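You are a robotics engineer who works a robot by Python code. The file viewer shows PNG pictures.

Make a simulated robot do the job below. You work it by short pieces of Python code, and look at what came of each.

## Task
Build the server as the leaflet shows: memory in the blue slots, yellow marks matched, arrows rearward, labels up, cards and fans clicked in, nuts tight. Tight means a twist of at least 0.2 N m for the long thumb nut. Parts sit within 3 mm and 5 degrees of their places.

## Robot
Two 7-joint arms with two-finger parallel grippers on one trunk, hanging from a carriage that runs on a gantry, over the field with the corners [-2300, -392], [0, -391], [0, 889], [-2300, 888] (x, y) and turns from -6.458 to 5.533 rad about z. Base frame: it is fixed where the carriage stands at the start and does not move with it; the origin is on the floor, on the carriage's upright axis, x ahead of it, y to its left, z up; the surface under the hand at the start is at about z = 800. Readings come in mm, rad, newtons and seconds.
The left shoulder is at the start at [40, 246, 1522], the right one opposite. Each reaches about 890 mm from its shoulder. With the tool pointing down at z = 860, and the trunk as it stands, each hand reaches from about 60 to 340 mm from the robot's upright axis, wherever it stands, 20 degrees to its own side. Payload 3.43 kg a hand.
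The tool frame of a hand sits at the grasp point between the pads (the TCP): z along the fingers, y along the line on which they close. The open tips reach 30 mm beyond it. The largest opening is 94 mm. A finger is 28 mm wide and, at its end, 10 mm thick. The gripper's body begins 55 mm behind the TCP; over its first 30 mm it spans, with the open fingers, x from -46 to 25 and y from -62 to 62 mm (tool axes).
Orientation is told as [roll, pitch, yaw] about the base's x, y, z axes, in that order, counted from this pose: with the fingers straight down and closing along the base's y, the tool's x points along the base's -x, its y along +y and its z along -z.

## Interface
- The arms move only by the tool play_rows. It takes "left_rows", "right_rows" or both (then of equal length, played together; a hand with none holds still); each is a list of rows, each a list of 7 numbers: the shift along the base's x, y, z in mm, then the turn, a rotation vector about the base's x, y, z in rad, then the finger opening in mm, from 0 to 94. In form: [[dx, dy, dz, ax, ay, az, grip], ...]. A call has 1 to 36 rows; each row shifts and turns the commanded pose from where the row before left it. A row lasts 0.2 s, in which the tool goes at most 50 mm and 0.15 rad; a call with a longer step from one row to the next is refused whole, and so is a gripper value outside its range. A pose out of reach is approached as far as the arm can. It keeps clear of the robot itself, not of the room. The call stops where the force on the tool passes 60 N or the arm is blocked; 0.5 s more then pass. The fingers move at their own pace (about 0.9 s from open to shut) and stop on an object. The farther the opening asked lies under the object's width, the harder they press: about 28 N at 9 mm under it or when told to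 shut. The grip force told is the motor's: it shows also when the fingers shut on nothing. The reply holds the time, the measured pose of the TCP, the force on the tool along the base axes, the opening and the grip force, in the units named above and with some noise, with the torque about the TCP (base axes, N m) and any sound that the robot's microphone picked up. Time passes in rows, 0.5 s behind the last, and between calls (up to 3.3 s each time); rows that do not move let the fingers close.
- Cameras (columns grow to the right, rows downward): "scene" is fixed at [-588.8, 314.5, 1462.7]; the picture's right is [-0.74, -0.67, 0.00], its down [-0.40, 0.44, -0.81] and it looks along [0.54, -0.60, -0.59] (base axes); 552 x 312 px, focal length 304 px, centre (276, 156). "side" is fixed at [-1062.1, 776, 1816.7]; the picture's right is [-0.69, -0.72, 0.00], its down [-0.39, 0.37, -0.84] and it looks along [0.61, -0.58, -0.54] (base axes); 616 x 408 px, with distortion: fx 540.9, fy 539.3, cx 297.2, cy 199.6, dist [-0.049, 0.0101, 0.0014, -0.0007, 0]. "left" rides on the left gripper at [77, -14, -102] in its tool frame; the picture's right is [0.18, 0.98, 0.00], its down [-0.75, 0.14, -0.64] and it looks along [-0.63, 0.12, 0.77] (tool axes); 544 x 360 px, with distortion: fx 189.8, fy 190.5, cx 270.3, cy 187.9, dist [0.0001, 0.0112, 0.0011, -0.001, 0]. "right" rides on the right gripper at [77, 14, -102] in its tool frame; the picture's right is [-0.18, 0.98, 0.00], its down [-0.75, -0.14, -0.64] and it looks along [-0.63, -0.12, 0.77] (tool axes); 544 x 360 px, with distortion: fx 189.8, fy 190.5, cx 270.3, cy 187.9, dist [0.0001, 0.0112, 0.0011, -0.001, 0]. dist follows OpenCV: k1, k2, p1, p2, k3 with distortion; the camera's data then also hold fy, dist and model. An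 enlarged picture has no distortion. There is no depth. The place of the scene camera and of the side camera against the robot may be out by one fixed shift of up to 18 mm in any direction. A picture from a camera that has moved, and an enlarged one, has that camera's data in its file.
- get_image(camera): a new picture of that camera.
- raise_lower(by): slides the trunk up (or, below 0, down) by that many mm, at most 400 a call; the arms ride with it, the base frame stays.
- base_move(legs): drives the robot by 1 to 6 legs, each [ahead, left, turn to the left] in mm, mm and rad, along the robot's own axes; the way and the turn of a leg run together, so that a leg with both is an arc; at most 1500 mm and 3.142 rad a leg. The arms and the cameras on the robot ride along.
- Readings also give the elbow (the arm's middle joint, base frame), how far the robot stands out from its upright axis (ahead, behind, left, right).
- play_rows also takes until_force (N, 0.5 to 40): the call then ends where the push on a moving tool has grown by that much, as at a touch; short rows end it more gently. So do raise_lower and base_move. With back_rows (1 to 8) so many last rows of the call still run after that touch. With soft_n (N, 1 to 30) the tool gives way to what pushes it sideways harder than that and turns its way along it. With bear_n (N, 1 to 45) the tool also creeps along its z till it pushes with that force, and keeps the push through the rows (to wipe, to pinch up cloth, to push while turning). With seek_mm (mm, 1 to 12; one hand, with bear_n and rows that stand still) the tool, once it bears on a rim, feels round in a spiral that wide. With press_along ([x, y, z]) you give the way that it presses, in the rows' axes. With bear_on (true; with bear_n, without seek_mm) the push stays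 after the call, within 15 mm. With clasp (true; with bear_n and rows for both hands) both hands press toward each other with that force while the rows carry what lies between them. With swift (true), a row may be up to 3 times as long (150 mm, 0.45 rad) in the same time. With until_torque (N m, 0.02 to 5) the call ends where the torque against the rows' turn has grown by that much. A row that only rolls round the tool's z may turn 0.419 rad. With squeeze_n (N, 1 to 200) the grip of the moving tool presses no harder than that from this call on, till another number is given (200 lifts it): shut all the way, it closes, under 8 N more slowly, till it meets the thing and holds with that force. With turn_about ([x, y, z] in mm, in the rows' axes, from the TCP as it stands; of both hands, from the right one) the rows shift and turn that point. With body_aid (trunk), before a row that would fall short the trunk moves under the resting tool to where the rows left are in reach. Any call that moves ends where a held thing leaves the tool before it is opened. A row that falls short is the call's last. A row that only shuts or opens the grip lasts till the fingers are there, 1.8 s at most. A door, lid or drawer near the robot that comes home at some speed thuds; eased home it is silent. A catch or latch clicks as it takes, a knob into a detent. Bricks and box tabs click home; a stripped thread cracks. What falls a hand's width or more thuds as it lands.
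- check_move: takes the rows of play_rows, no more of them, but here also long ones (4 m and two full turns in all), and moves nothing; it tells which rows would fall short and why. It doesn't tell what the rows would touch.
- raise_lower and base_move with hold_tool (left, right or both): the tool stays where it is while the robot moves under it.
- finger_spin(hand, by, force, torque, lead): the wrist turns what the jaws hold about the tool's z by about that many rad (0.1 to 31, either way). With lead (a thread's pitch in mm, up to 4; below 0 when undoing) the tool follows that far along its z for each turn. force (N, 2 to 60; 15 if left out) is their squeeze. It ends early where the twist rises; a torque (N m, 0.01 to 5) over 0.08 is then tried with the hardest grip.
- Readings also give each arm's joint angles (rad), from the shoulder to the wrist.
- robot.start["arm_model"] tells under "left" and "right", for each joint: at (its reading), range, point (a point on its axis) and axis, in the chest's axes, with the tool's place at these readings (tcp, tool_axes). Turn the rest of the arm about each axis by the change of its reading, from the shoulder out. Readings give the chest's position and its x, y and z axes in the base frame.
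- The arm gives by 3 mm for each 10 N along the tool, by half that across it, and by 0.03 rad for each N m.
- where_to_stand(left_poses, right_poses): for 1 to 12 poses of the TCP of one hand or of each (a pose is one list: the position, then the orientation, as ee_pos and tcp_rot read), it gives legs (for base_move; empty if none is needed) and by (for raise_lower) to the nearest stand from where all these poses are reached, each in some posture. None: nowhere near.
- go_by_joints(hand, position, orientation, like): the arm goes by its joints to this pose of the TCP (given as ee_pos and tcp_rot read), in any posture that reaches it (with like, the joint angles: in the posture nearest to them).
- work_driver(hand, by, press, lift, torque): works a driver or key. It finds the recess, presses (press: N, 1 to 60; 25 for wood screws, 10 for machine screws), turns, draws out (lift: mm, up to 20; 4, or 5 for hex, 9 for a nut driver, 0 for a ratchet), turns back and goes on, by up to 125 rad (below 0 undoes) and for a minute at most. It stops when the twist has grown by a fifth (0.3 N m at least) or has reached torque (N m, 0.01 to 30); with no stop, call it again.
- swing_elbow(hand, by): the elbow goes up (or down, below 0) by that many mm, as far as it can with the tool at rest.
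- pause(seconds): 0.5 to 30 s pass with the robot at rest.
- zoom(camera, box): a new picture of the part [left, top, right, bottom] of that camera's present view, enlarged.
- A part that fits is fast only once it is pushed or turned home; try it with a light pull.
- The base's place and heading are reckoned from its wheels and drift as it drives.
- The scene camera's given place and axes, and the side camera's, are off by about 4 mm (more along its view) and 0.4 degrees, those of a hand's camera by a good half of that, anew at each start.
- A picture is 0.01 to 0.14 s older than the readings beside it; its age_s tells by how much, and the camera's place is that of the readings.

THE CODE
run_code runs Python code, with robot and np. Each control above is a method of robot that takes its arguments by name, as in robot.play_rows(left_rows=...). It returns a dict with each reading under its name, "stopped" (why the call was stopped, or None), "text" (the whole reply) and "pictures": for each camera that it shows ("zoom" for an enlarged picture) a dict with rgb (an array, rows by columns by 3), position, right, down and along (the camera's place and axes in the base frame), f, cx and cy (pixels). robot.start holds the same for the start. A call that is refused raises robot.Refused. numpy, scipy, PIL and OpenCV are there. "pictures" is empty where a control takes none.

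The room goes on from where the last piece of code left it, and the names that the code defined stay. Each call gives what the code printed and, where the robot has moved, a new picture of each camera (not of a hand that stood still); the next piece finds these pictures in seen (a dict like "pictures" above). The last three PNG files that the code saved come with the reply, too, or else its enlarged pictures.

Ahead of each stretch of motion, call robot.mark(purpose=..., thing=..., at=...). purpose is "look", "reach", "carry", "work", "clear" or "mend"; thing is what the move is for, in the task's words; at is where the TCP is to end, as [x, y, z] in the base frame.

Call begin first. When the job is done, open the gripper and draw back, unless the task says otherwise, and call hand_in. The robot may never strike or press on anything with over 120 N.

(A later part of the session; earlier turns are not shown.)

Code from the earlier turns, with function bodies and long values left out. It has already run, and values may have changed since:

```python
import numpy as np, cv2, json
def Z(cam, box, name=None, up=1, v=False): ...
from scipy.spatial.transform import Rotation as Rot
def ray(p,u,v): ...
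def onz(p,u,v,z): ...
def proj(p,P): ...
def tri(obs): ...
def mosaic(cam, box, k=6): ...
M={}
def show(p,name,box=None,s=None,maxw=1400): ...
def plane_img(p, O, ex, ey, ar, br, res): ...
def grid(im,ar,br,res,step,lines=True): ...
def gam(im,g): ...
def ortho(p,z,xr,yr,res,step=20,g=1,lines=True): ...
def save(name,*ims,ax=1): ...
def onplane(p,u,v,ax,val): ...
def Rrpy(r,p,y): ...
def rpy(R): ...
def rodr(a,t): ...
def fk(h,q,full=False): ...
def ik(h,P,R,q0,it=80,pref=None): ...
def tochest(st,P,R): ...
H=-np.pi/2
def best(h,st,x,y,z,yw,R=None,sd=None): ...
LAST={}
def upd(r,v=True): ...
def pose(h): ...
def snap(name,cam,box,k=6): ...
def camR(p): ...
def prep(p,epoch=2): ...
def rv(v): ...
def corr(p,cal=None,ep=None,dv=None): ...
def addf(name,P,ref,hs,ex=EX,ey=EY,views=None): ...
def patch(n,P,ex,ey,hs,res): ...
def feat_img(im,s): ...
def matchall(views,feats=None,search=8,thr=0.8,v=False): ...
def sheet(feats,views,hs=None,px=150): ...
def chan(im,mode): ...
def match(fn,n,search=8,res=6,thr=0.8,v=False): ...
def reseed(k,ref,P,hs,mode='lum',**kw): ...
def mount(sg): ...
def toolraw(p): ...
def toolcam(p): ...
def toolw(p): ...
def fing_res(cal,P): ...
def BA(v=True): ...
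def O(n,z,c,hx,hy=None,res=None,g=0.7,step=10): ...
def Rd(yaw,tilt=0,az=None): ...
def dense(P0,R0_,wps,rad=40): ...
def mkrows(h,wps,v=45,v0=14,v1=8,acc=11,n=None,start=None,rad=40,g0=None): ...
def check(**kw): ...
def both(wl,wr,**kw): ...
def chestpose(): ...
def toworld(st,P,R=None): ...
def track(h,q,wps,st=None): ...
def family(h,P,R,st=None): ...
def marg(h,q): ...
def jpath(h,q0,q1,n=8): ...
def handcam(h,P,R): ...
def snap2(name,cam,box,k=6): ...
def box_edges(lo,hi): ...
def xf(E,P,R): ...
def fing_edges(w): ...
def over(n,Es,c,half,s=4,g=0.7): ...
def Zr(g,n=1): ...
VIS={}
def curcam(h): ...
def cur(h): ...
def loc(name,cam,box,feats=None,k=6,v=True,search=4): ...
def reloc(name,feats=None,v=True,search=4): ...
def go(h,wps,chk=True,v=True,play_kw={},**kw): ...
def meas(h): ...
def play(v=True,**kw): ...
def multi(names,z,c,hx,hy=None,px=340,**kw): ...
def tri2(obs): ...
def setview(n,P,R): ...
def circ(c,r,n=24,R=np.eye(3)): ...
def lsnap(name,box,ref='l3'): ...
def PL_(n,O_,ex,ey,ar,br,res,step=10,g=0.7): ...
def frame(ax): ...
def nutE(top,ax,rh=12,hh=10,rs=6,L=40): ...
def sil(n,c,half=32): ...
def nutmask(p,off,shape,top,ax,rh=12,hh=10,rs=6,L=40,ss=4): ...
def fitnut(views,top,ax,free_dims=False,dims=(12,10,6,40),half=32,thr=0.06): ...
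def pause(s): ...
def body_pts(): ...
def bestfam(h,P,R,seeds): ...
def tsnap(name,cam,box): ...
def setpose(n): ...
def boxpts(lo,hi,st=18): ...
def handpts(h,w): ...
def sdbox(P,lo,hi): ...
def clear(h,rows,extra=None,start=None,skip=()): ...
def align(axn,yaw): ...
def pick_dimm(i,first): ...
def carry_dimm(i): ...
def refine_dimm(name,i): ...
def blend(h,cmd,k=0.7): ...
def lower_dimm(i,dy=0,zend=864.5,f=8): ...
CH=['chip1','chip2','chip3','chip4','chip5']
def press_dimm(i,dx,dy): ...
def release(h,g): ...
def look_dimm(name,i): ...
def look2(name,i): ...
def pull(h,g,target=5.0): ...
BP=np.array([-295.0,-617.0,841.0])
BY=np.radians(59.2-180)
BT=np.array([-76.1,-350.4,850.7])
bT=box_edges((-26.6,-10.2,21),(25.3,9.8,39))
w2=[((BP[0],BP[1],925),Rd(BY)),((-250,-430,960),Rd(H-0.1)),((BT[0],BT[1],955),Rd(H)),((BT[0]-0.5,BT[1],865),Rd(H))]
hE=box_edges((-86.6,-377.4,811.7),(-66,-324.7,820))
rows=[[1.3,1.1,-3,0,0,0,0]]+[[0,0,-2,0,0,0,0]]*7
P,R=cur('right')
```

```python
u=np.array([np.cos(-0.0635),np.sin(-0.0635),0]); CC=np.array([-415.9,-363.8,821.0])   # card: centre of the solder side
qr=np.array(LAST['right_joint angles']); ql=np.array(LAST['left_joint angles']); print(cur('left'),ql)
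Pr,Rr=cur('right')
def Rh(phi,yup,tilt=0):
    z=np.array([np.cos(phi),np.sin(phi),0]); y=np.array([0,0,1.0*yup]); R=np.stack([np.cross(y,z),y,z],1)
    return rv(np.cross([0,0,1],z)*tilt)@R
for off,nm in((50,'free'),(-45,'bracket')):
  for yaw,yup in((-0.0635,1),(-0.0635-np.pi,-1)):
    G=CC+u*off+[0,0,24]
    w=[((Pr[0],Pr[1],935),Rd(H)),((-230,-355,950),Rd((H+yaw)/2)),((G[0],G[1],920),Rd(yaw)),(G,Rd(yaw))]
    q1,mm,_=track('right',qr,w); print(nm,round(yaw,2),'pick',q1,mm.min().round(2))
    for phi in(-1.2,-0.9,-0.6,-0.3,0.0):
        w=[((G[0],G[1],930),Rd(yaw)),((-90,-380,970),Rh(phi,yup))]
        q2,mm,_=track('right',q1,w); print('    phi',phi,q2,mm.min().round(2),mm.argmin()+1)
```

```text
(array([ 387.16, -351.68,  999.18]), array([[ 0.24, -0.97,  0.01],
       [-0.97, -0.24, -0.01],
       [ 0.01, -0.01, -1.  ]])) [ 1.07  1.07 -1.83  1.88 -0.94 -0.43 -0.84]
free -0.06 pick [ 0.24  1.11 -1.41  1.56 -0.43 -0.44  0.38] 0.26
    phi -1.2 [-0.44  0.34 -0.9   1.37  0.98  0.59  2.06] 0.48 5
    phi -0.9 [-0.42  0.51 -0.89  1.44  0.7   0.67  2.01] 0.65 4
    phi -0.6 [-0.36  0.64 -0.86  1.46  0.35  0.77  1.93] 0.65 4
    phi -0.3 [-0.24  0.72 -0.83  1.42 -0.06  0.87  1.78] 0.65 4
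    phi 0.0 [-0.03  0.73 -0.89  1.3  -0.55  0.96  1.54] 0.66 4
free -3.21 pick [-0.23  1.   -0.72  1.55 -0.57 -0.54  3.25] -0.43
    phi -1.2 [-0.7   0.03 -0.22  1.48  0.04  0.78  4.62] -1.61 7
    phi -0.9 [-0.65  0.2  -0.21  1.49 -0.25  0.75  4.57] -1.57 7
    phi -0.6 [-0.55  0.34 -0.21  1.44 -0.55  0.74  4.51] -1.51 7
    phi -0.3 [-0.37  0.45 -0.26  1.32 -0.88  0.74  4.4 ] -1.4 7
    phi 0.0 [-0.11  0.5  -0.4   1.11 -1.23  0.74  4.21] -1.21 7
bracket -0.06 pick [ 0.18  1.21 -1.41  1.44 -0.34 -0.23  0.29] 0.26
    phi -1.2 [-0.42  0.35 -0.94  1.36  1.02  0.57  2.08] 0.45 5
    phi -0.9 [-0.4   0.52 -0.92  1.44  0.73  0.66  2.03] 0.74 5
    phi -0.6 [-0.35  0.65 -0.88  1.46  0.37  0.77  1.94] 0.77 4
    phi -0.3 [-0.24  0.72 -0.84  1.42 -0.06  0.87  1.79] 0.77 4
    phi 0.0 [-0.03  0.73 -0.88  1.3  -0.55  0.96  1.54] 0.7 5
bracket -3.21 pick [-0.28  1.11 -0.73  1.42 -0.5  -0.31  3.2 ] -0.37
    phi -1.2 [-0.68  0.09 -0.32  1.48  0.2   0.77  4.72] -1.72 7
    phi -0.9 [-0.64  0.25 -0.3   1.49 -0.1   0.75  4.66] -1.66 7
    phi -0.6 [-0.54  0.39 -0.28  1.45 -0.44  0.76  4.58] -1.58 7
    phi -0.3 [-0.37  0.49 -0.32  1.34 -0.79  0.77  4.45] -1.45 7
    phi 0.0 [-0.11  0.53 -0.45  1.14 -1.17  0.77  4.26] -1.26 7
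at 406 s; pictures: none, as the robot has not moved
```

```python
SL=np.array([-33.75,-421.15])
Pl,Rl=cur('left')
for PH in ([-90,-380,965],[-90,-420,965],[-60,-400,965]):
  for phi in(-1.3,-1.0,-0.7):
    Rr_=Rh(phi,1); Gl=np.array(PH)+Rr_@[44.8,25+17,22]
    for case,(y0,y1) in enumerate(((phi+np.pi/2,-np.pi/2),(phi+1.5*np.pi,np.pi/2))):
        w=[((Gl+Pl)/2+[0,0,25],Rd((1.8+y0)/2)),(Gl+[0,0,45],Rd(y0)),(Gl,Rd(y0))]
        q1,m1,t1=track('left',ql,w)
        w=[((Gl+[SL[0],SL[1],960])/2,Rd((y0+y1)/2)),((SL[0],SL[1],960),Rd(y1)),((SL[0],SL[1],888),Rd(y1))]
        q2,m2,t2=track('left',q1,w)
        print(PH,phi,case+1,Gl.round(),q1,m1.min().round(2),m1.argmin()+1,q2,m2.min().round(2),m2.argmin()+1,'J6min',min(t1[:,5].min(),t2[:,5].min()).round(2))
```

```text
[-90, -380, 965] -1.3 1 [ -41. -389. 1007.] [ 1.12 -0.15 -1.94  1.46 -1.23 -0.41 -1.46] 0.14 5 [ 1.11 -0.41 -2.51  1.03 -0.73 -0.03 -3.28] -0.28 7 J6min -0.54
[-90, -380, 965] -1.3 2 [ -41. -389. 1007.] [ 0.9  -0.09 -1.67  1.41 -1.41 -0.65  1.54] -0.08 5 [ 0.98 -0.28 -2.19  0.97 -0.91 -0.25 -0.43] 0.05 5 J6min -0.65
[-90, -380, 965] -1.0 1 [ -40. -374. 1007.] [ 1.08 -0.13 -1.91  1.49 -1.26 -0.46 -1.14] 0.1 5 [ 1.13 -0.42 -2.54  1.04 -0.72 -0.01 -3.26] -0.25 7 J6min -0.56
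[-90, -380, 965] -1.0 2 [ -40. -374. 1007.] [ 0.88 -0.08 -1.66  1.45 -1.44 -0.68  1.87] -0.11 5 [ 1.   -0.29 -2.23  0.98 -0.89 -0.22 -0.39] 0.03 5 J6min -0.68
[-90, -380, 965] -0.7 1 [ -44. -360. 1007.] [ 1.04 -0.13 -1.89  1.52 -1.3  -0.51 -0.82] 0.06 5 [ 1.14 -0.44 -2.57  1.04 -0.69  0.01 -3.22] -0.22 7 J6min -0.57
[-90, -380, 965] -0.7 2 [ -44. -360. 1007.] [ 0.85 -0.08 -1.66  1.47 -1.46 -0.71  2.21] -0.14 5 [ 1.01 -0.31 -2.27  0.99 -0.87 -0.19 -0.36] 0.0 5 J6min -0.71
[-90, -420, 965] -1.3 1 [ -41. -429. 1007.] [ 1.15 -0.17 -1.93  1.34 -1.2  -0.34 -1.56] 0.17 5 [ 1.12 -0.42 -2.53  1.04 -0.72 -0.02 -3.27] -0.26 7 J6min -0.51
[-90, -420, 965] -1.3 2 [ -41. -429. 1007.] [ 0.94 -0.11 -1.64  1.28 -1.38 -0.6   1.42] -0.04 5 [ 0.98 -0.28 -2.19  0.97 -0.91 -0.25 -0.43] 0.09 5 J6min -0.6
[-90, -420, 965] -1.0 1 [ -40. -414. 1007.] [ 1.11 -0.15 -1.9   1.38 -1.23 -0.4  -1.24] 0.14 5 [ 1.13 -0.43 -2.56  1.04 -0.7  -0.   -3.24] -0.24 7 J6min -0.53
[-90, -420, 965] -1.0 2 [ -40. -414. 1007.] [ 0.91 -0.1  -1.63  1.33 -1.4  -0.64  1.75] -0.07 5 [ 1.   -0.29 -2.23  0.98 -0.89 -0.22 -0.39] 0.06 5 J6min -0.64
[-90, -420, 965] -0.7 1 [ -44. -400. 1007.] [ 1.08 -0.15 -1.88  1.41 -1.26 -0.44 -0.92] 0.1 5 [ 1.14 -0.45 -2.59  1.05 -0.68  0.02 -3.21] -0.21 7 J6min -0.54
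[-90, -420, 965] -0.7 2 [ -44. -400. 1007.] [ 0.88 -0.1  -1.62  1.36 -1.43 -0.68  2.09] -0.1 5 [ 1.01 -0.31 -2.27  0.99 -0.87 -0.19 -0.36] 0.04 5 J6min -0.68
[-60, -400, 965] -1.3 1 [ -11. -409. 1007.] [ 1.14 -0.07 -1.93  1.48 -1.21 -0.4  -1.52] 0.16 5 [ 1.11 -0.4  -2.5   1.03 -0.74 -0.04 -3.29] -0.29 7 J6min -0.52
[-60, -400, 965] -1.3 2 [ -11. -409. 1007.] [ 0.93 -0.01 -1.65  1.43 -1.4  -0.63  1.48] -0.06 5 [ 0.97 -0.28 -2.18  0.97 -0.91 -0.26 -0.44] 0.07 5 J6min -0.63
[-60, -400, 965] -1.0 1 [ -10. -394. 1007.] [ 1.11 -0.05 -1.9   1.52 -1.24 -0.45 -1.2 ] 0.13 5 [ 1.12 -0.42 -2.53  1.04 -0.73 -0.02 -3.27] -0.27 7 J6min -0.54
[-60, -400, 965] -1.0 2 [ -10. -394. 1007.] [ 0.9   0.   -1.64  1.47 -1.42 -0.66  1.81] -0.09 5 [ 0.99 -0.29 -2.21  0.98 -0.9  -0.23 -0.41] 0.04 5 J6min -0.66
[-60, -400, 965] -0.7 1 [ -14. -380. 1007.] [ 1.07 -0.05 -1.88  1.55 -1.27 -0.49 -0.88] 0.09 5 [ 1.13 -0.43 -2.56  1.04 -0.7  -0.   -3.24] -0.24 7 J6min -0.55
[-60, -400, 965] -0.7 2 [ -14. -380. 1007.] [ 0.87 -0.   -1.63  1.5  -1.45 -0.69  2.14] -0.12 5 [ 1.01 -0.3  -2.26  0.99 -0.88 -0.2  -0.37] 0.02 5 J6min -0.69
at 406 s; pictures: none, as the robot has not moved
```

```python
np.set_printoptions(linewidth=170)
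PH=np.array([-80,-400,965.]); phi=-1.1
Rr_=Rh(phi,1); Gl=PH+Rr_@[44.8,25+17,22]
def elb(h,q): return toworld(chestpose(),fk(h,q,True)[2][3]).round()
print('now',ql,elb('left',ql))
for nm,P_,y_ in(('hand-over',Gl,phi+1.5*np.pi),('slot',np.r_[SL,888],np.pi/2)):
    print(nm,P_)
    for q_ in family('left',P_,Rd(y_))[::2]: print('   ',q_,elb('left',q_))
for case,(y0,y1) in enumerate(((phi+np.pi/2,-np.pi/2),(phi+1.5*np.pi,np.pi/2))):
    w=[((Gl+Pl)/2+[0,0,25],Rd((1.8+y0)/2)),(Gl+[0,0,45],Rd(y0)),(Gl,Rd(y0)),((Gl+[SL[0],SL[1],960])/2,Rd((y0+y1)/2)),((SL[0],SL[1],960),Rd(y1)),((SL[0],SL[1],888),Rd(y1))]
    rows=mkrows('left',w,v=80,v0=80,v1=80); print(len(rows)); check(left_rows=rows)
```

```text
now [ 1.07  1.07 -1.83  1.88 -0.94 -0.43 -0.84] [ 556. -184. 1425.]
hand-over [ -30.09 -399.29 1007.  ]
    [ 1.51 -0.39 -2.41  1.55 -0.75 -0.04  2.21] [ 164. -413. 1483.]
    [ 1.33 -0.24 -2.19  1.51 -1.   -0.2   2.02] [ 208. -410. 1430.]
    [ 1.13 -0.12 -1.94  1.46 -1.21 -0.4   1.86] [ 238. -390. 1372.]
    [ 0.92 -0.06 -1.67  1.41 -1.4  -0.63  1.71] [ 250. -356. 1318.]
    [ 0.19 -0.1  -1.22  1.47  1.16 -1.73 -1.25] [ 199. -171. 1197.]
    [ 0.13 -0.07 -1.14  1.55  0.8  -1.7  -0.96] [ 208. -152. 1192.]
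    [ 0.08 -0.05 -1.04  1.59  0.43 -1.69 -0.69] [ 212. -137. 1189.]
    [ 0.05 -0.06 -0.94  1.61  0.05 -1.68 -0.41] [ 210. -128. 1188.]
    [ 0.03 -0.08 -0.84  1.6  -0.33 -1.69 -0.14] [ 201. -125. 1188.]
    [ 0.02 -0.13 -0.74  1.56 -0.71 -1.7   0.14] [ 188. -129. 1191.]
    [ 0.04 -0.2  -0.64  1.5  -1.07 -1.72  0.41] [ 172. -139. 1196.]
    [ 0.06 -0.27 -0.55  1.4  -1.43 -1.77  0.69] [ 151. -153. 1204.]
slot [ -33.75 -421.15  888.  ]
    [ 1.09 -0.38 -2.44  1.02 -0.78 -0.07 -0.21] [ 159. -370. 1359.]
    [ 0.96 -0.27 -2.16  0.97 -0.92 -0.27 -0.45] [ 185. -356. 1326.]
    [ 0.82 -0.19 -1.86  0.94 -1.01 -0.5  -0.69] [ 204. -333. 1294.]
    [ 0.68 -0.13 -1.57  0.93 -1.02 -0.75 -0.94] [ 214. -304. 1265.]
    [ 0.52 -0.1  -1.3   0.95 -0.96 -0.98 -1.21] [ 218. -269. 1238.]
    [ 0.38 -0.09 -1.09  1.01 -0.8  -1.16 -1.52] [ 216. -231. 1217.]
    [ 0.25 -0.1  -0.97  1.08 -0.54 -1.27 -1.86] [ 209. -196. 1204.]
    [ 0.17 -0.12 -0.91  1.12 -0.23 -1.31 -2.21] [ 197. -171. 1198.]
    [ 0.1  -0.16 -0.88  1.13  0.1  -1.32 -2.55] [ 180. -154. 1197.]
    [ 0.06 -0.23 -0.84  1.1   0.42 -1.29 -2.89] [ 155. -144. 1201.]
16
check: left hand would fall short: row 6, 7, 8, 9, 10, 11, 12, 13, 14, 15, 16 (row 6: the arm would meet the other arm; short by 35.0 mm and 0.105 rad; the last pose is in reach with the trunk moved by 50.0 mm; with body_aid the robot looks for a place from which the rows are in reach)
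18
check: left hand would fall short: row 8, 9, 10, 11, 12, 13, 14, 15, 16, 17, 18 (row 8: the arm would meet the other arm; short by 29.0 mm and 0.122 rad; another posture of the arm reaches the last pose; with body_aid the robot looks for a place from which the rows are in reach)
at 406 s; pictures: scene, side
```

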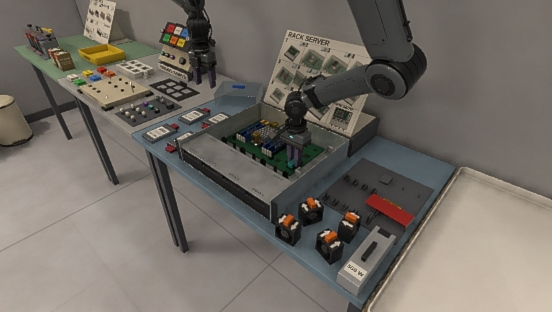

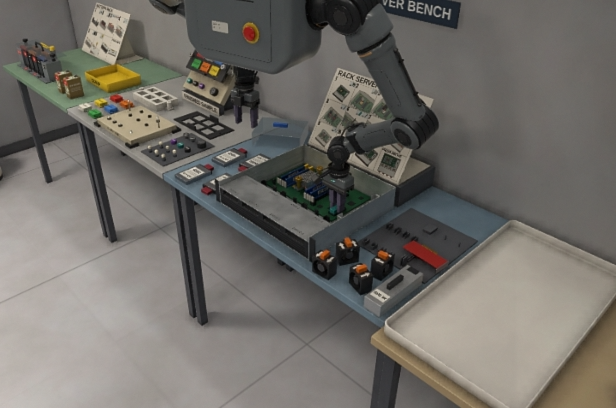

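```python
robot.mark(purpose='clear',thing='battery',at=[-76,-351,935])
release('right',28)
P,R=cur('right'); CY=-0.0635; G=CC+u*50+[0,0,21]
robot.mark(purpose='reach',thing='card',at=G.tolist())
w=[((P[0],P[1],940),Rd(H),28),((-230,-360,952),Rd((H+CY)/2),66),((G[0],G[1],930),Rd(CY),66),((G[0],G[1],868),Rd(CY),66)]
rows=mkrows('right',w); clear('right',rows)
go('right',w)
snap2('r54','right',[100,0,440,240]); setview('r54',*cur('right'))
save('a.png',multi(['r54','r2'],821,(-410,-365),85,60,px=680))
```

```text
released [ -76.47 -350.7   850.23] [ -75.95 -350.04  848.47] 28.0 [0.8, 0.2, -0.3]
right clear: {'table': (32, 1), 'wallR': (30, 6), 'dholder': (16, 18)}
t 411.2 stopped: None
  > right joints allow a turn about the tool's z of: [2.793, -3.84]
  > stops so far: 1
  right [-364.6 -365.1  866.3] rpy [0.005, 0.001, -0.061] F [0.1, -0.3, -0.4] T [-0.01, 0.01, -0.04] w 65.7 gf 0.0 
     q [0.229, 1.169, -1.375, 1.651, -0.464, -0.463, 0.407]
  est right [-366.   -366.97  868.  ] [0.0, 0.0, -0.064] commanded (measured differs by [ 0.4  1.4 -0.2])
at 411 s; pictures: scene, right, side, a.png
```

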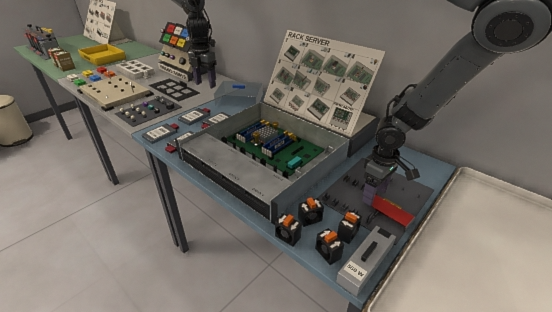

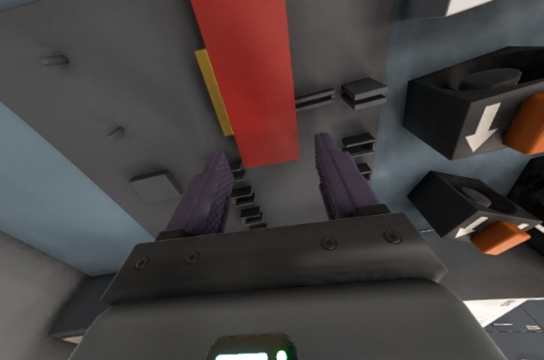

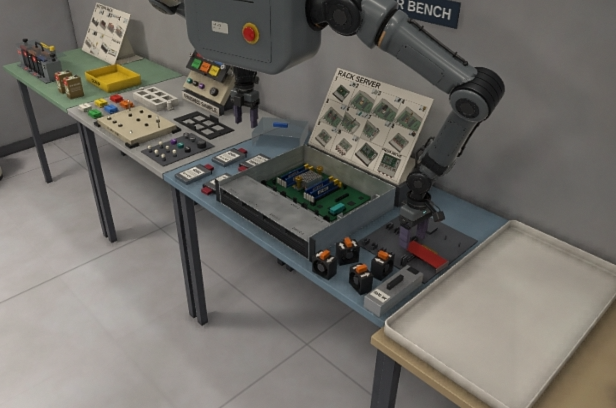

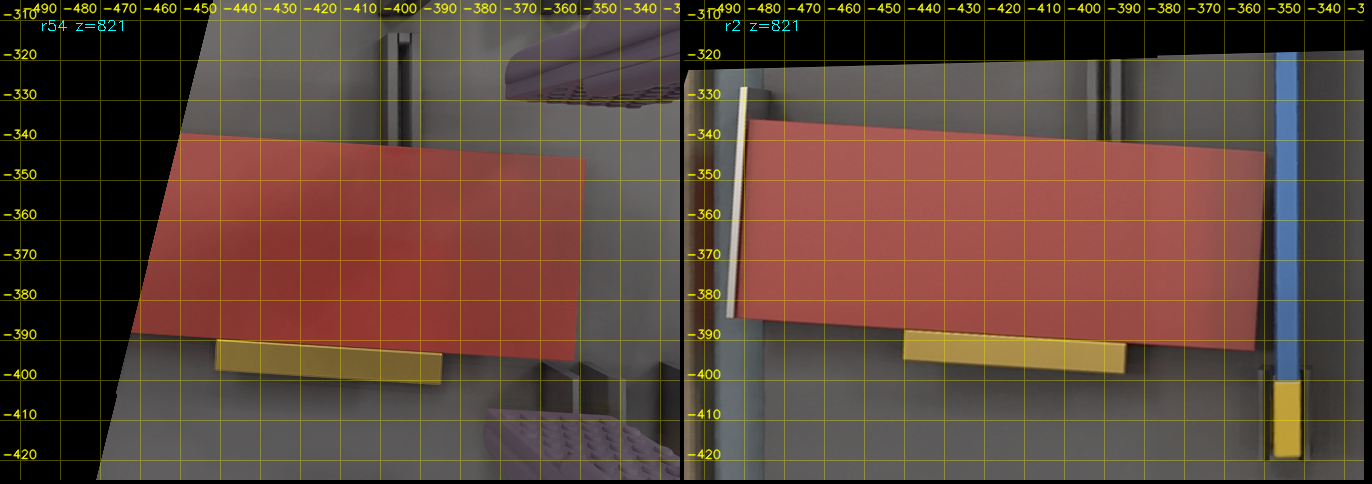

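```python
snap2('sc54','scene',[340,160,440,240]); snap2('sd54','side',[380,215,470,290])
def corners(c,names,z=821,h=8): return multi(names,z,c,h,h,px=220,step=5)
save('a.png',corners((-351,-343),['r2','sc0','sd0','r46','r45','r54']),corners((-353,-393),['r2','sc0','sd0','r3','r45','r54']),corners((-479,-335),['r2','sc0','sd0','r46','sc54','sd54']),corners((-482,-385),['r2','sc0','sd0','r46','sc54','sd54']),corners((-440,-392),['r2','sc0','sd0','r46','r3','r54']),ax=0)
save('b.png',PL_('sc54',CC+[0,25,0],u,[0,0,1],(-75,75),(-25,10),8,5,0.5),PL_('sd54',CC+[0,25,0],u,[0,0,1],(-75,75),(-25,10),8,5,0.5),PL_('r46',CC+[0,25,0],u,[0,0,1],(-75,75),(-25,10),8,5,0.5),ax=0)
```

```text
at 411 s; pictures: a.png, b.png
```

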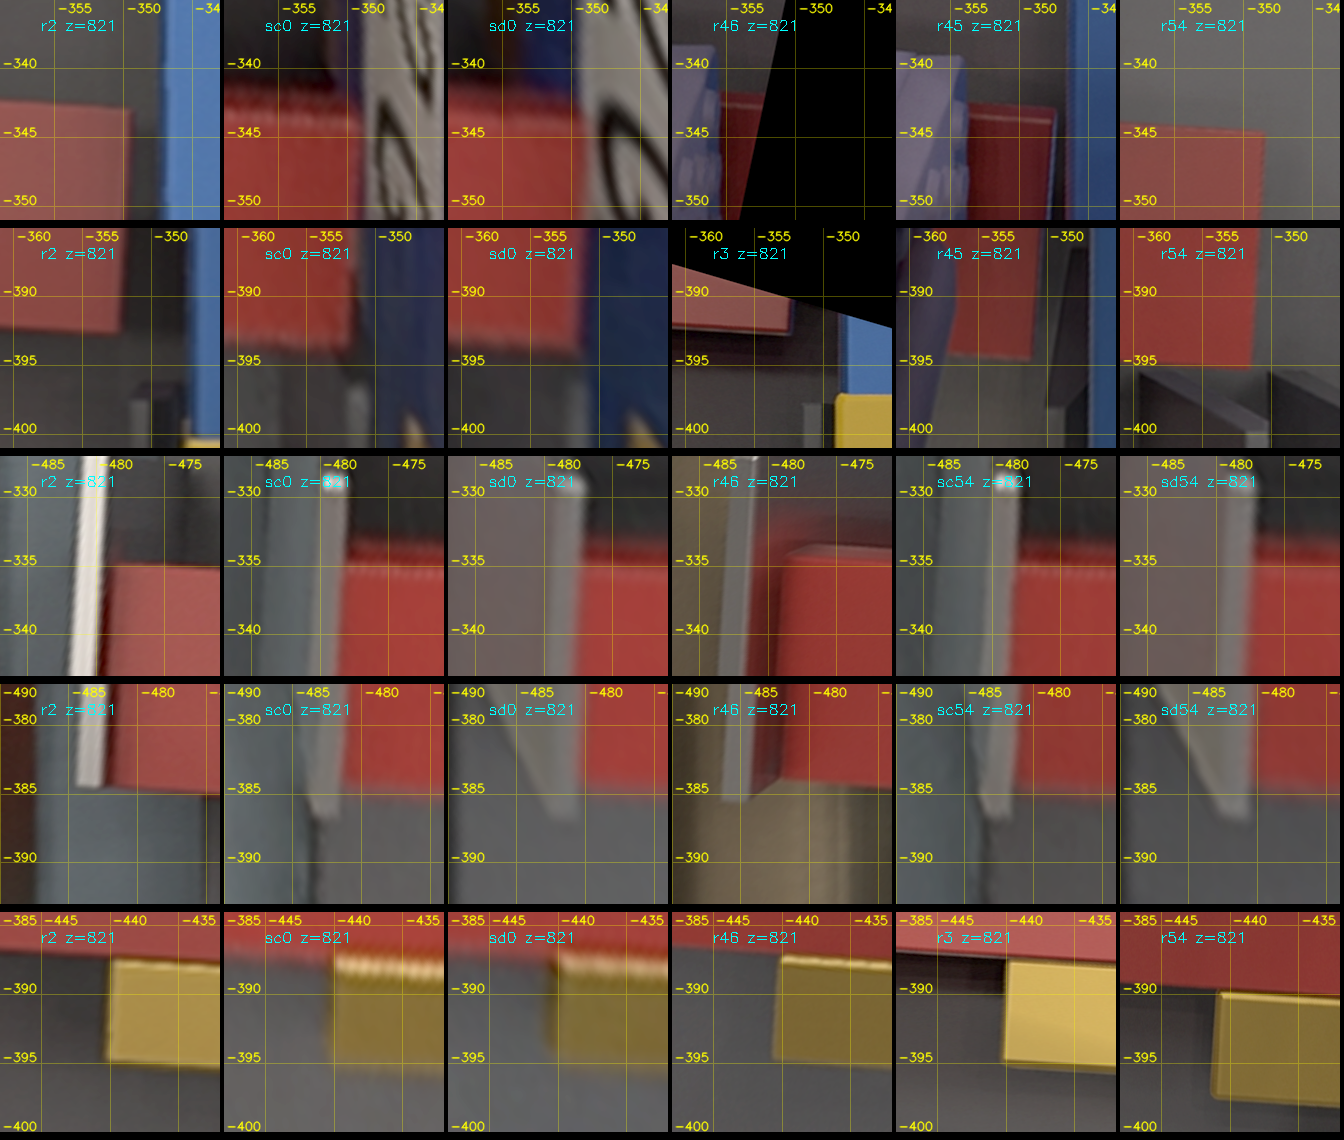

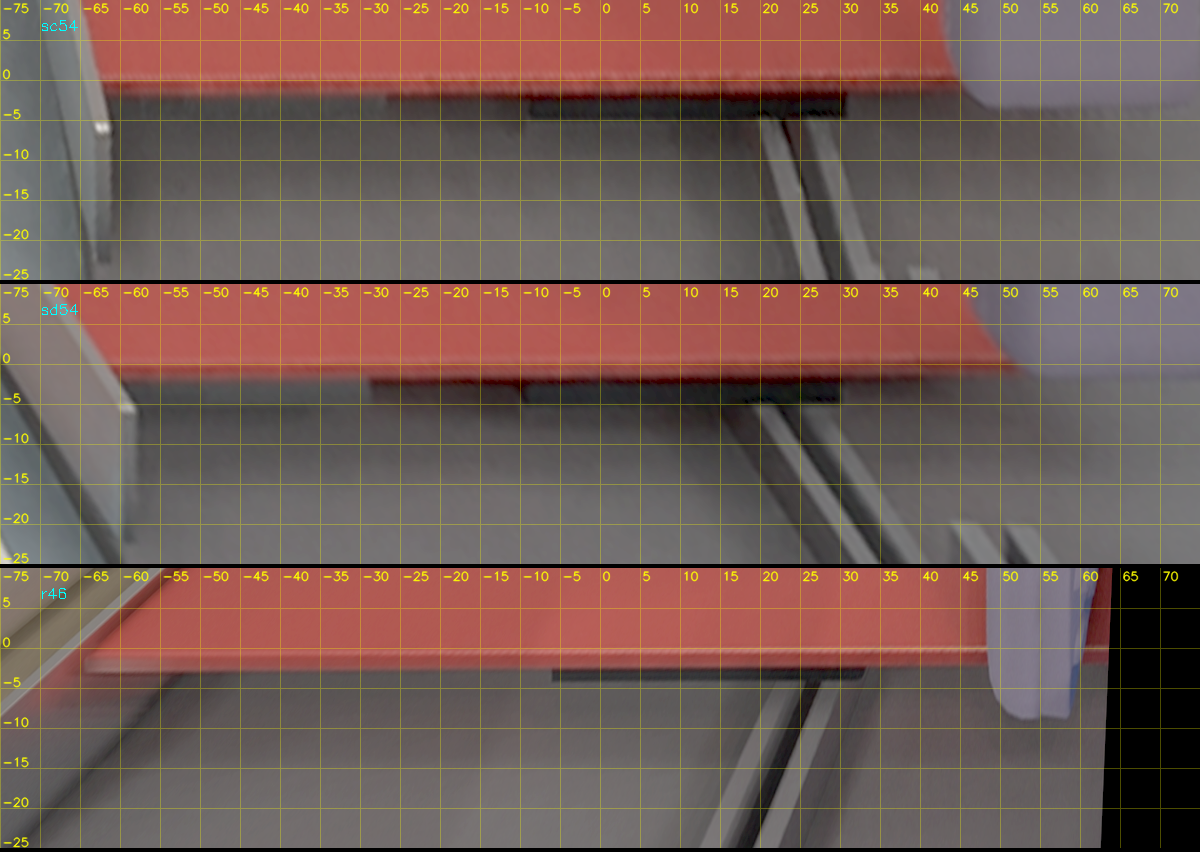

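```python
P,R=cur('right'); VIS['right']=(LAST['clock'],(P+[0.8,1.7,-1.5],R))
G=CC+u*49.7+[0,0,20.5]
rows=mkrows('right',[(G,Rd(CY),64)],v=8,v0=7,v1=4)
play(right_rows=rows,until_force=8)
if not LAST['stopped']: play(right_rows=Zr(0))
T=tsnap('r55','right',[100,0,440,240])
save('a.png',PL_('r55T',[0,0,20],[0,1,0],[1,0,0],(-50,45),(-25,100),7,5))
```

```text
t 412.8 stopped: None
  > right joints allow a turn about the tool's z of: [4.887, -3.84]
  > stops so far: 1
  right [-366.8 -367.1  842.4] rpy [0.005, 0.001, -0.061] F [0.0, 0.9, 0.2] T [-0.01, 0.03, -0.02] w 63.7 gf 0.1 
     q [0.222, 1.11, -1.381, 1.555, -0.438, -0.433, 0.372]
  est right [-366.3  -366.95  841.5 ] [0.0, 0.0, -0.064] commanded (measured differs by [-0.4 -0.7  1.4])
t 414.0 stopped: None
  > right joints allow a turn about the tool's z of: [4.887, -3.84]
  > stops so far: 1
  right [-366.8 -367.   842.4] rpy [0.005, 0.001, -0.061] F [-0.5, 0.3, 0.2] T [0.02, -0.02, 0.05] w 49.4 gf 27.8 
     q [0.222, 1.11, -1.381, 1.553, -0.438, -0.433, 0.374]
  est right [-366.3  -366.95  841.5 ] [0.0, 0.0, -0.064] commanded (measured differs by [-0.1  0.1 -0. ])
at 414 s; pictures: scene, right, side, a.png
```

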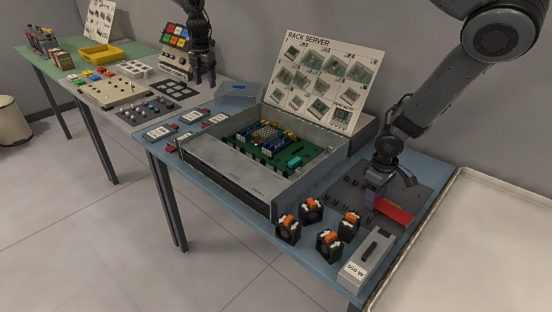

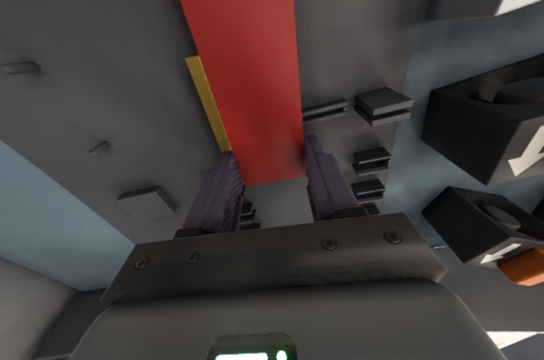

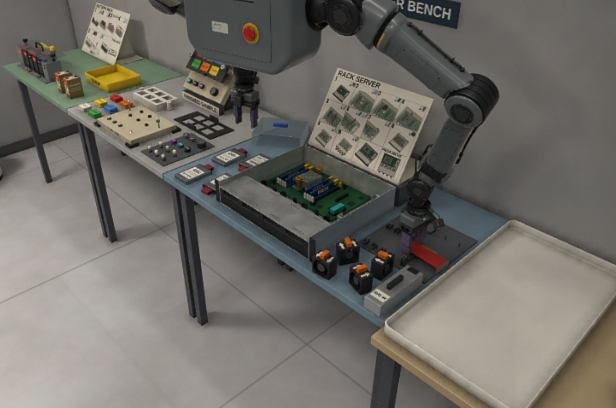

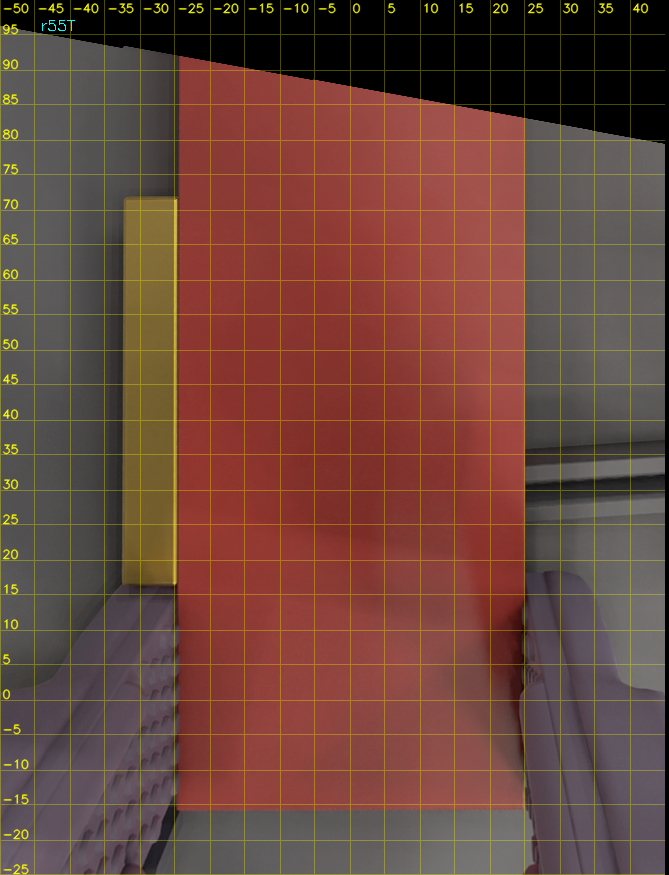

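```python
Pl,Rl=cur('left')
for PH,phi in (((-80,-400,965),-1.1),((-80,-400,965),-0.8),((-80,-430,960),-1.3)):
  PH=np.array(PH,float); Rr_=Rh(phi,1); Gl=PH+Rr_@[43.8,25+14,23.5]
  for case,(y0,y1) in enumerate(((phi+np.pi/2,-np.pi/2),(phi+1.5*np.pi,np.pi/2))):
    w=[((Gl+Pl)/2+[0,0,25],Rd((1.8+y0)/2)),(Gl+[0,0,35],Rd(y0)),(Gl,Rd(y0)),((Gl+[SL[0],SL[1],960])/2,Rd((y0+y1)/2)),((SL[0],SL[1],960),Rd(y1)),((SL[0],SL[1],880),Rd(y1))]
    rows=mkrows('left',w,v=45,v0=45,v1=45); print(phi,case+1,len(rows)); check(left_rows=rows)
```

```text
-1.1 1 28
check: left hand would fall short: row 26, 27, 28 (row 26: joint 2, 7 at its end (1 is at the shoulder); short by 4.0 mm and 0.052 rad; another posture of the arm reaches the last pose; with body_aid the robot looks for a place from which the rows are in reach)
-1.1 2 32
check: every row is in reach
-0.8 1 30
check: left hand would fall short: row 28, 29, 30 (row 28: joint 2, 7 at its end (1 is at the shoulder); short by 5.0 mm and 0.052 rad; another posture of the arm reaches the last pose; with body_aid the robot looks for a place from which the rows are in reach)
-0.8 2 36
check: every row is in reach
-1.3 1 28
check: left hand would fall short: row 26, 27, 28 (row 26: joint 2, 7 at its end (1 is at the shoulder); short by 4.0 mm and 0.052 rad; another posture of the arm reaches the last pose; with body_aid the robot looks for a place from which the rows are in reach)
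-1.3 2 29
check: every row is in reach
at 414 s; pictures: scene, side
```

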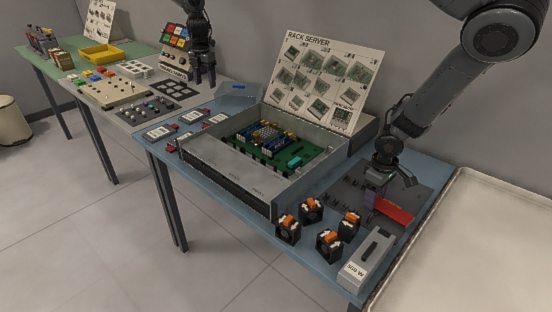

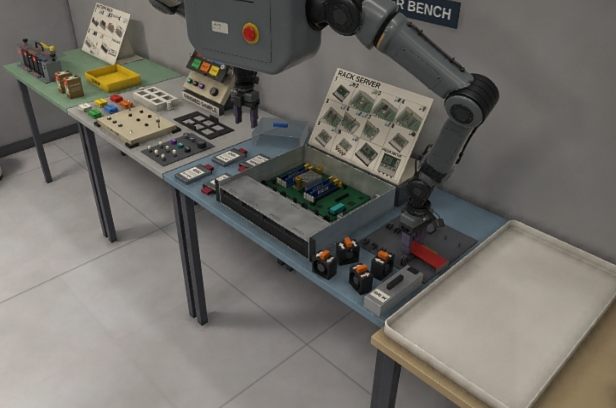

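```python
from scipy.spatial import cKDTree
def pair(rr,rl,er=None,el=None):
    (P,R),(Q,S)=cur('right'),cur('left'); out=[]
    for a,b in zip(rr,rl):
        P=P+a[:3];R=rv(a[3:6])@R;Q=Q+b[:3];S=rv(b[3:6])@S
        A=handpts('right',a[6]);B=handpts('left',b[6])
        if er is not None:A=np.r_[A,er]
        if el is not None:B=np.r_[B,el]
        out.append(round(cKDTree(P+A@R.T).query(Q+B@S.T)[0].min()))
    print('hand to hand',out)
def both(wr,wl,**kw):
    n=max(len(mkrows('right',wr,**kw)),len(mkrows('left',wl,**kw))); return mkrows('right',wr,n=n,**kw),mkrows('left',wl,n=n,**kw)
PH=np.array([-80,-400,965.]); phi=-1.3; RH=Rh(phi,1); y0=phi+1.5*np.pi
Gl=PH+RH@[43.8,25+14,23.5]
cardR=np.r_[boxpts((-16,-25,21),(114,25,27),10),boxpts((16,-33,21),(72,-25,23),10),boxpts((114,-25,19),(116,33,37),10)]
P,R=cur('right')
wr=[((P[0],P[1],950),Rd(CY)),(PH,RH)]
wl=[((Gl+Pl)/2+[30,0,35],Rd((1.8+y0)/2),40),(Gl+[0,0,42],Rd(y0),30)]
rr,rl=both(wr,wl,v=42,v0=10); print(len(rr))
clear('right',rr,extra=cardR); clear('left',rl); pair(rr,rl,cardR); check(right_rows=rr,left_rows=rl)
print(track('right',LAST['right_joint angles'],wr)[:2],track('left',LAST['left_joint angles'],wl)[:2])
```

```text
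29
right clear: {'table': (12, 1), 'wallR': (-2, 17), 'cover': (33, 29), 'fans': (26, 13), 'dholder': (0, 1)}
left clear: {}
hand to hand [632, 623, 611, 593, 581, 557, 533, 511, 490, 470, 450, 427, 403, 378, 353, 328, 302, 278, 243, 201, 160, 121, 86, 58, 44, 35, 30, 29, 28]
check: every row is in reach
(array([-0.4 ,  0.25, -0.89,  1.3 ,  1.04,  0.55,  2.07]), array([0.76, 0.65, 1.18, 0.58, 0.43, 1.46, 0.93])) (array([ 0.98, -0.07, -1.61,  1.46, -1.5 , -0.59,  1.59]), array([ 1.9 ,  0.33,  0.73,  0.55, -0.04,  1.42,  1.41]))
at 414 s; pictures: scene, side
```

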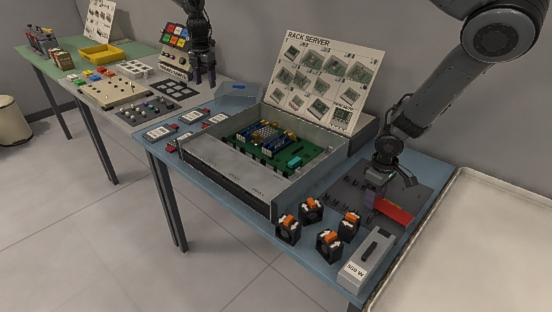

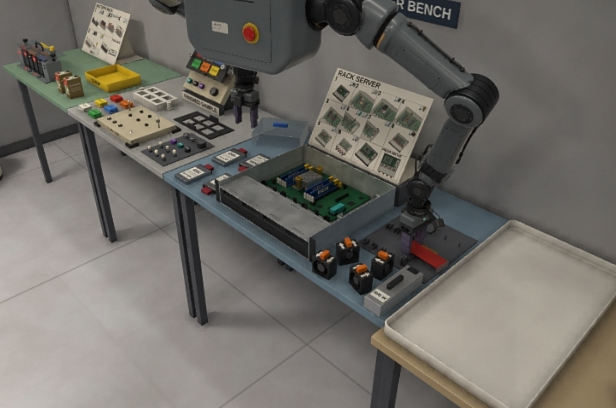

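```python
from scipy.spatial.transform import Slerp
def mixR(A,B,t): return Slerp([0,1],Rot.from_matrix(np.array([A,B])))(t).as_matrix()
wr=[((P[0],P[1],960),Rd(CY)),((-225,-385,1015),mixR(Rd(CY),RH,0.5)),(PH,RH)]
rr,rl=both(wr,wl,v=42,v0=10); print(len(rr))
clear('right',rr,extra=cardR); pair(rr,rl,cardR); check(right_rows=rr,left_rows=rl)
print(track('right',LAST['right_joint angles'],wr)[:2])
```

```text
30
right clear: {'table': (12, 1), 'wallR': (18, 18), 'cover': (33, 30), 'dholder': (0, 1)}
hand to hand [632, 623, 611, 596, 585, 561, 539, 517, 496, 476, 455, 428, 403, 377, 351, 325, 300, 276, 253, 218, 177, 138, 100, 67, 41, 32, 28, 27, 28, 28]
check: every row is in reach
(array([-0.33,  0.28, -1.02,  1.26,  1.17,  0.47,  2.15]), array([0.82, 0.68, 1.18, 0.53, 0.3 , 1.49, 0.85]))
at 414 s; pictures: scene, side
```

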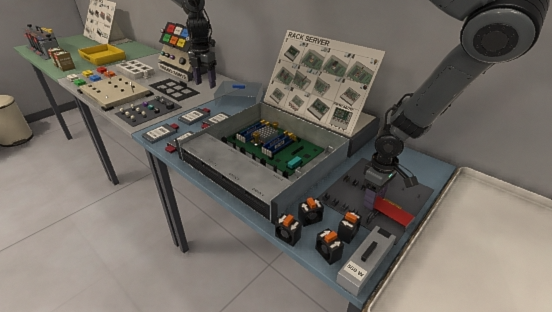

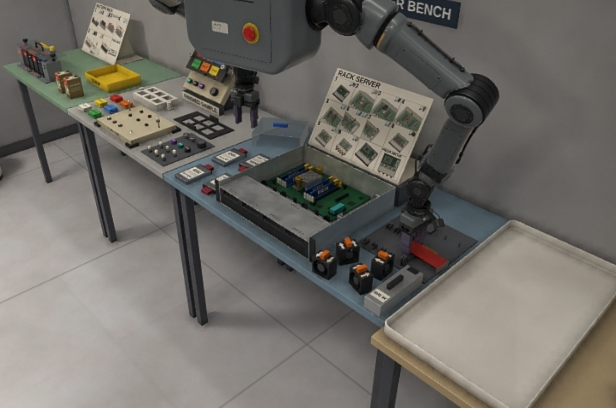

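```python
def Rc(t): return Rd(CY+(phi-np.pi/2-CY)*t)@rv([-np.pi/2*t,0,0])
print(np.abs(Rc(1)-RH).max(), np.abs(Rd(phi-np.pi/2)@rv([np.pi/2,0,0])-RH).max())
sg=-1 if np.abs(Rc(1)-RH).max()<0.01 else 1
def Rc(t): return Rd(CY+(phi-np.pi/2-CY)*t)@rv([sg*np.pi/2*t,0,0])
wr=[((P[0],P[1],950),Rd(CY))]+[(np.array([P[0],P[1],960])*(1-t)+PH*t+[0,0,25*np.sin(np.pi*t)],Rc(t)) for t in(0.25,0.5,0.75,1)]
rr,rl=both(wr,wl,v=42,v0=10); print(len(rr))
clear('right',rr,extra=cardR); pair(rr,rl,cardR); check(right_rows=rr,left_rows=rl)
print(track('right',LAST['right_joint angles'],wr)[:2])
```

```text
2.7755575615628914e-16 2.0
32
right clear: {'table': (12, 1), 'wallR': (33, 31), 'cover': (33, 32), 'dholder': (0, 1)}
hand to hand [632, 624, 613, 597, 582, 556, 531, 507, 484, 463, 444, 428, 413, 399, 380, 357, 334, 311, 289, 266, 229, 190, 152, 116, 82, 50, 27, 20, 26, 26, 28, 28]
check: every row is in reach
(array([-0.4 ,  0.25, -0.87,  1.3 ,  1.02,  0.56,  2.06]), array([0.74, 0.65, 1.18, 0.58, 0.44, 1.45, 0.93]))
at 414 s; pictures: scene, side
```

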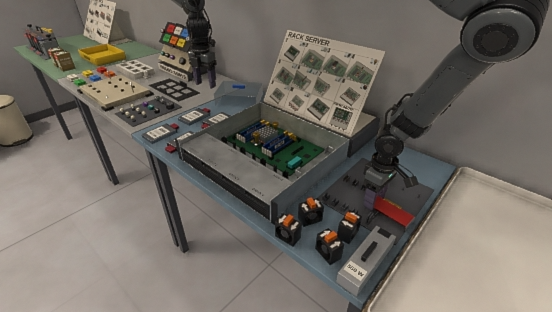

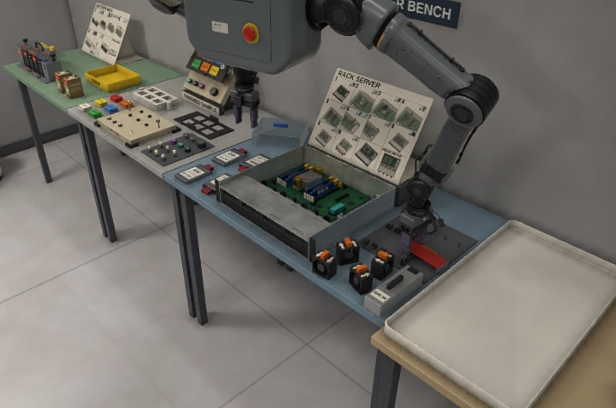

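```python
robot.mark(purpose='carry',thing='card',at=PH.tolist())
rr=mkrows('right',wr,v=42,v0=8); print(len(rr),np.array(rr[:5])[:,:3].round(1).tolist())
play(right_rows=rr[:3])
T=tsnap('r56','right',[100,0,440,240])
save('a.png',PL_('r55T',[0,0,21],[0,1,0],[1,0,0],(-50,45),(-25,100),6,5),PL_('r56T',[0,0,21],[0,1,0],[1,0,0],(-50,45),(-25,100),6,5))
```

```text
32 [[0.0, 0.0, 7.8], [0.0, 0.0, 18.5], [0.0, 0.0, 29.3], [1.2, -0.1, 35.9], [6.6, -0.8, 19.2]]
t 415.1 stopped: None
  > right joints allow a turn about the tool's z of: [2.618, -3.491]
  > stops so far: 1
  right [-367.  -367.5  895.6] rpy [0.005, -0.001, -0.061] F [0.6, 0.2, -0.3] T [0.0, -0.05, 0.04] w 49.4 gf 27.8 
     q [0.23, 1.244, -1.344, 1.761, -0.511, -0.482, 0.445]
  est right [-366.3  -366.95  897.15] [0.0, 0.0, -0.064] commanded (measured differs by [-0.3 -0.7 -2.2])
at 415 s; pictures: scene, right, side, a.png
```

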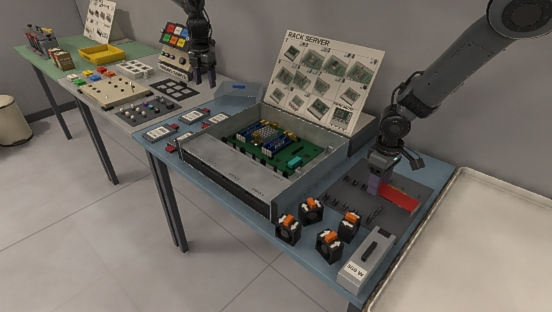

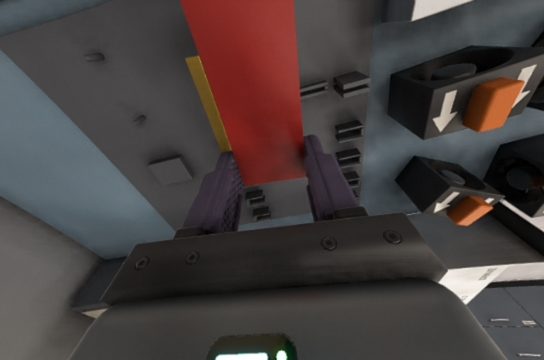

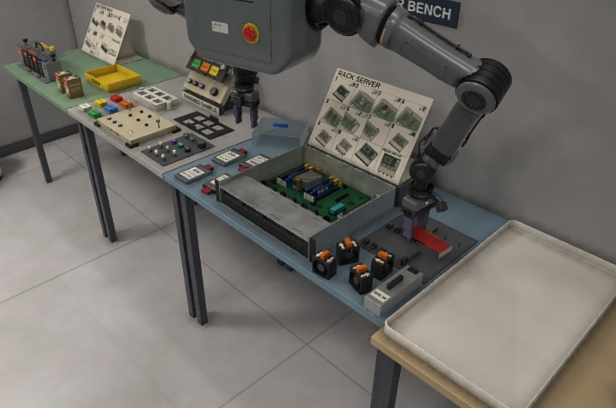

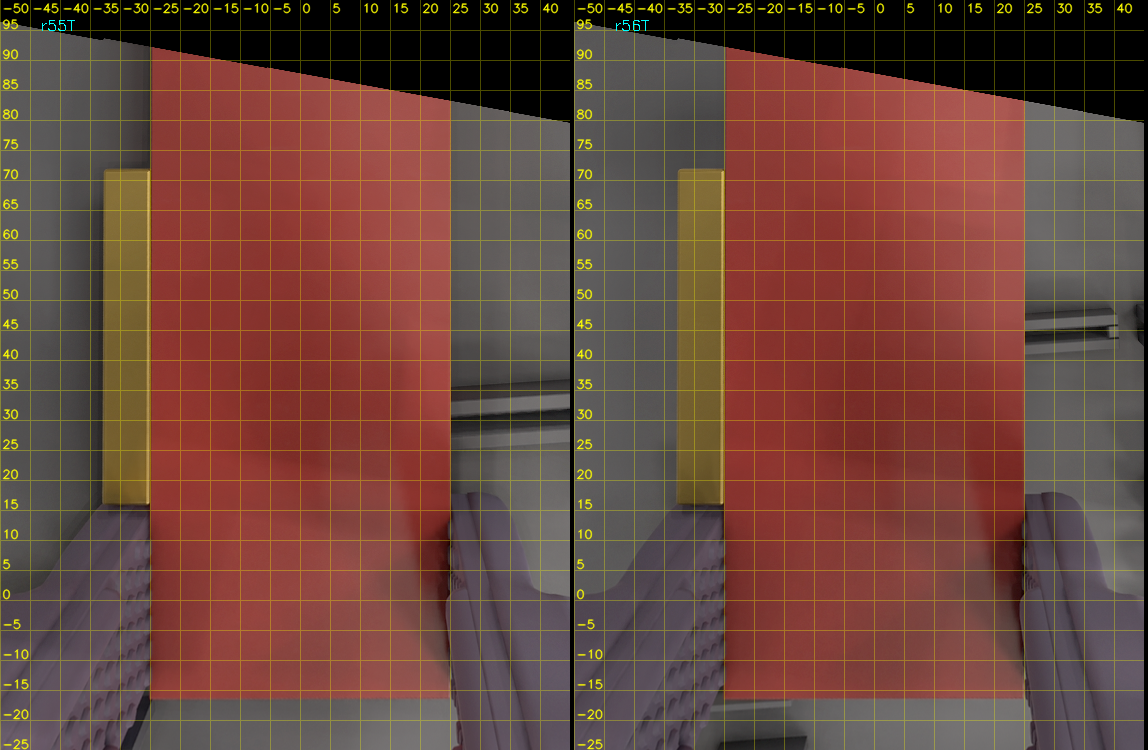

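```python
rr=mkrows('right',wr,v=42,v0=20); n=len(rr)+3; rr+=Zr(0,3); rl=mkrows('left',wl,v=42,v0=10,n=n)
print(len(rr),len(rl)); clear('right',rr,extra=cardR); pair(rr,rl,cardR); c=check(right_rows=rr,left_rows=rl)
if 'every row' in c['text']:
    play(right_rows=rr,left_rows=rl)
    tsnap('l57','left',[100,0,440,240]); tsnap('r57','right',[100,0,544,260]); snap2('sc57','scene',[250,70,350,170]); snap2('sd57','side',[290,100,390,200])
    show(M['l57'],'a.png',maxw=1100); show(M['r57'],'b.png',maxw=1100)
```

```text
33 33
right clear: {'wallR': (33, 29), 'cover': (33, 30)}
hand to hand [632, 624, 609, 583, 558, 534, 512, 491, 473, 457, 442, 426, 404, 383, 362, 342, 320, 297, 264, 231, 195, 159, 124, 90, 58, 30, 17, 17, 23, 27, 28, 29, 28]
check: every row is in reach
t 422.2 stopped: None
  > left joints allow a turn about the tool's z of: [5.061, -1.396]
  > right joints allow a turn about the tool's z of: [1.571, -5.236]
  > stops so far: 1
  left [ -31.1 -411.  1046.3] rpy [-0.001, -0.003, -2.867] F [0.3, -0.6, -0.1] T [0.01, 0.02, -0.01] w 29.6 gf 0.1 
     q [1.251, -0.134, -1.941, 1.531, -1.232, -0.304, 1.74]
  right [ -79.  -401.4  965.5] rpy [1.576, -0.005, -2.869] F [-0.6, -0.1, -0.7] T [0.01, 0.01, -0.03] w 49.4 gf 27.7 
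     q [-0.401, 0.243, -0.866, 1.295, 1.019, 0.567, 2.059]
  base [-0.3, -97.0, -1.364] chest [-3.0, -96.7, 1524.3]
  est left [ -31.51 -410.93 1046.  ] [0.0, 0.0, -2.871] commanded (measured differs by [-0.1 -0.5  0.3])
  est right [ -80. -400.  965.] [1.571, 0.0, -2.871] commanded (measured differs by [ 0.2 -0.2  1.6])
a.png scale 0.5424063116370809 (775, 1100, 3)
b.png scale 0.4203286205578907 (650, 1100, 3)
at 422 s; pictures: scene, right, left, side, a.png, b.png
```

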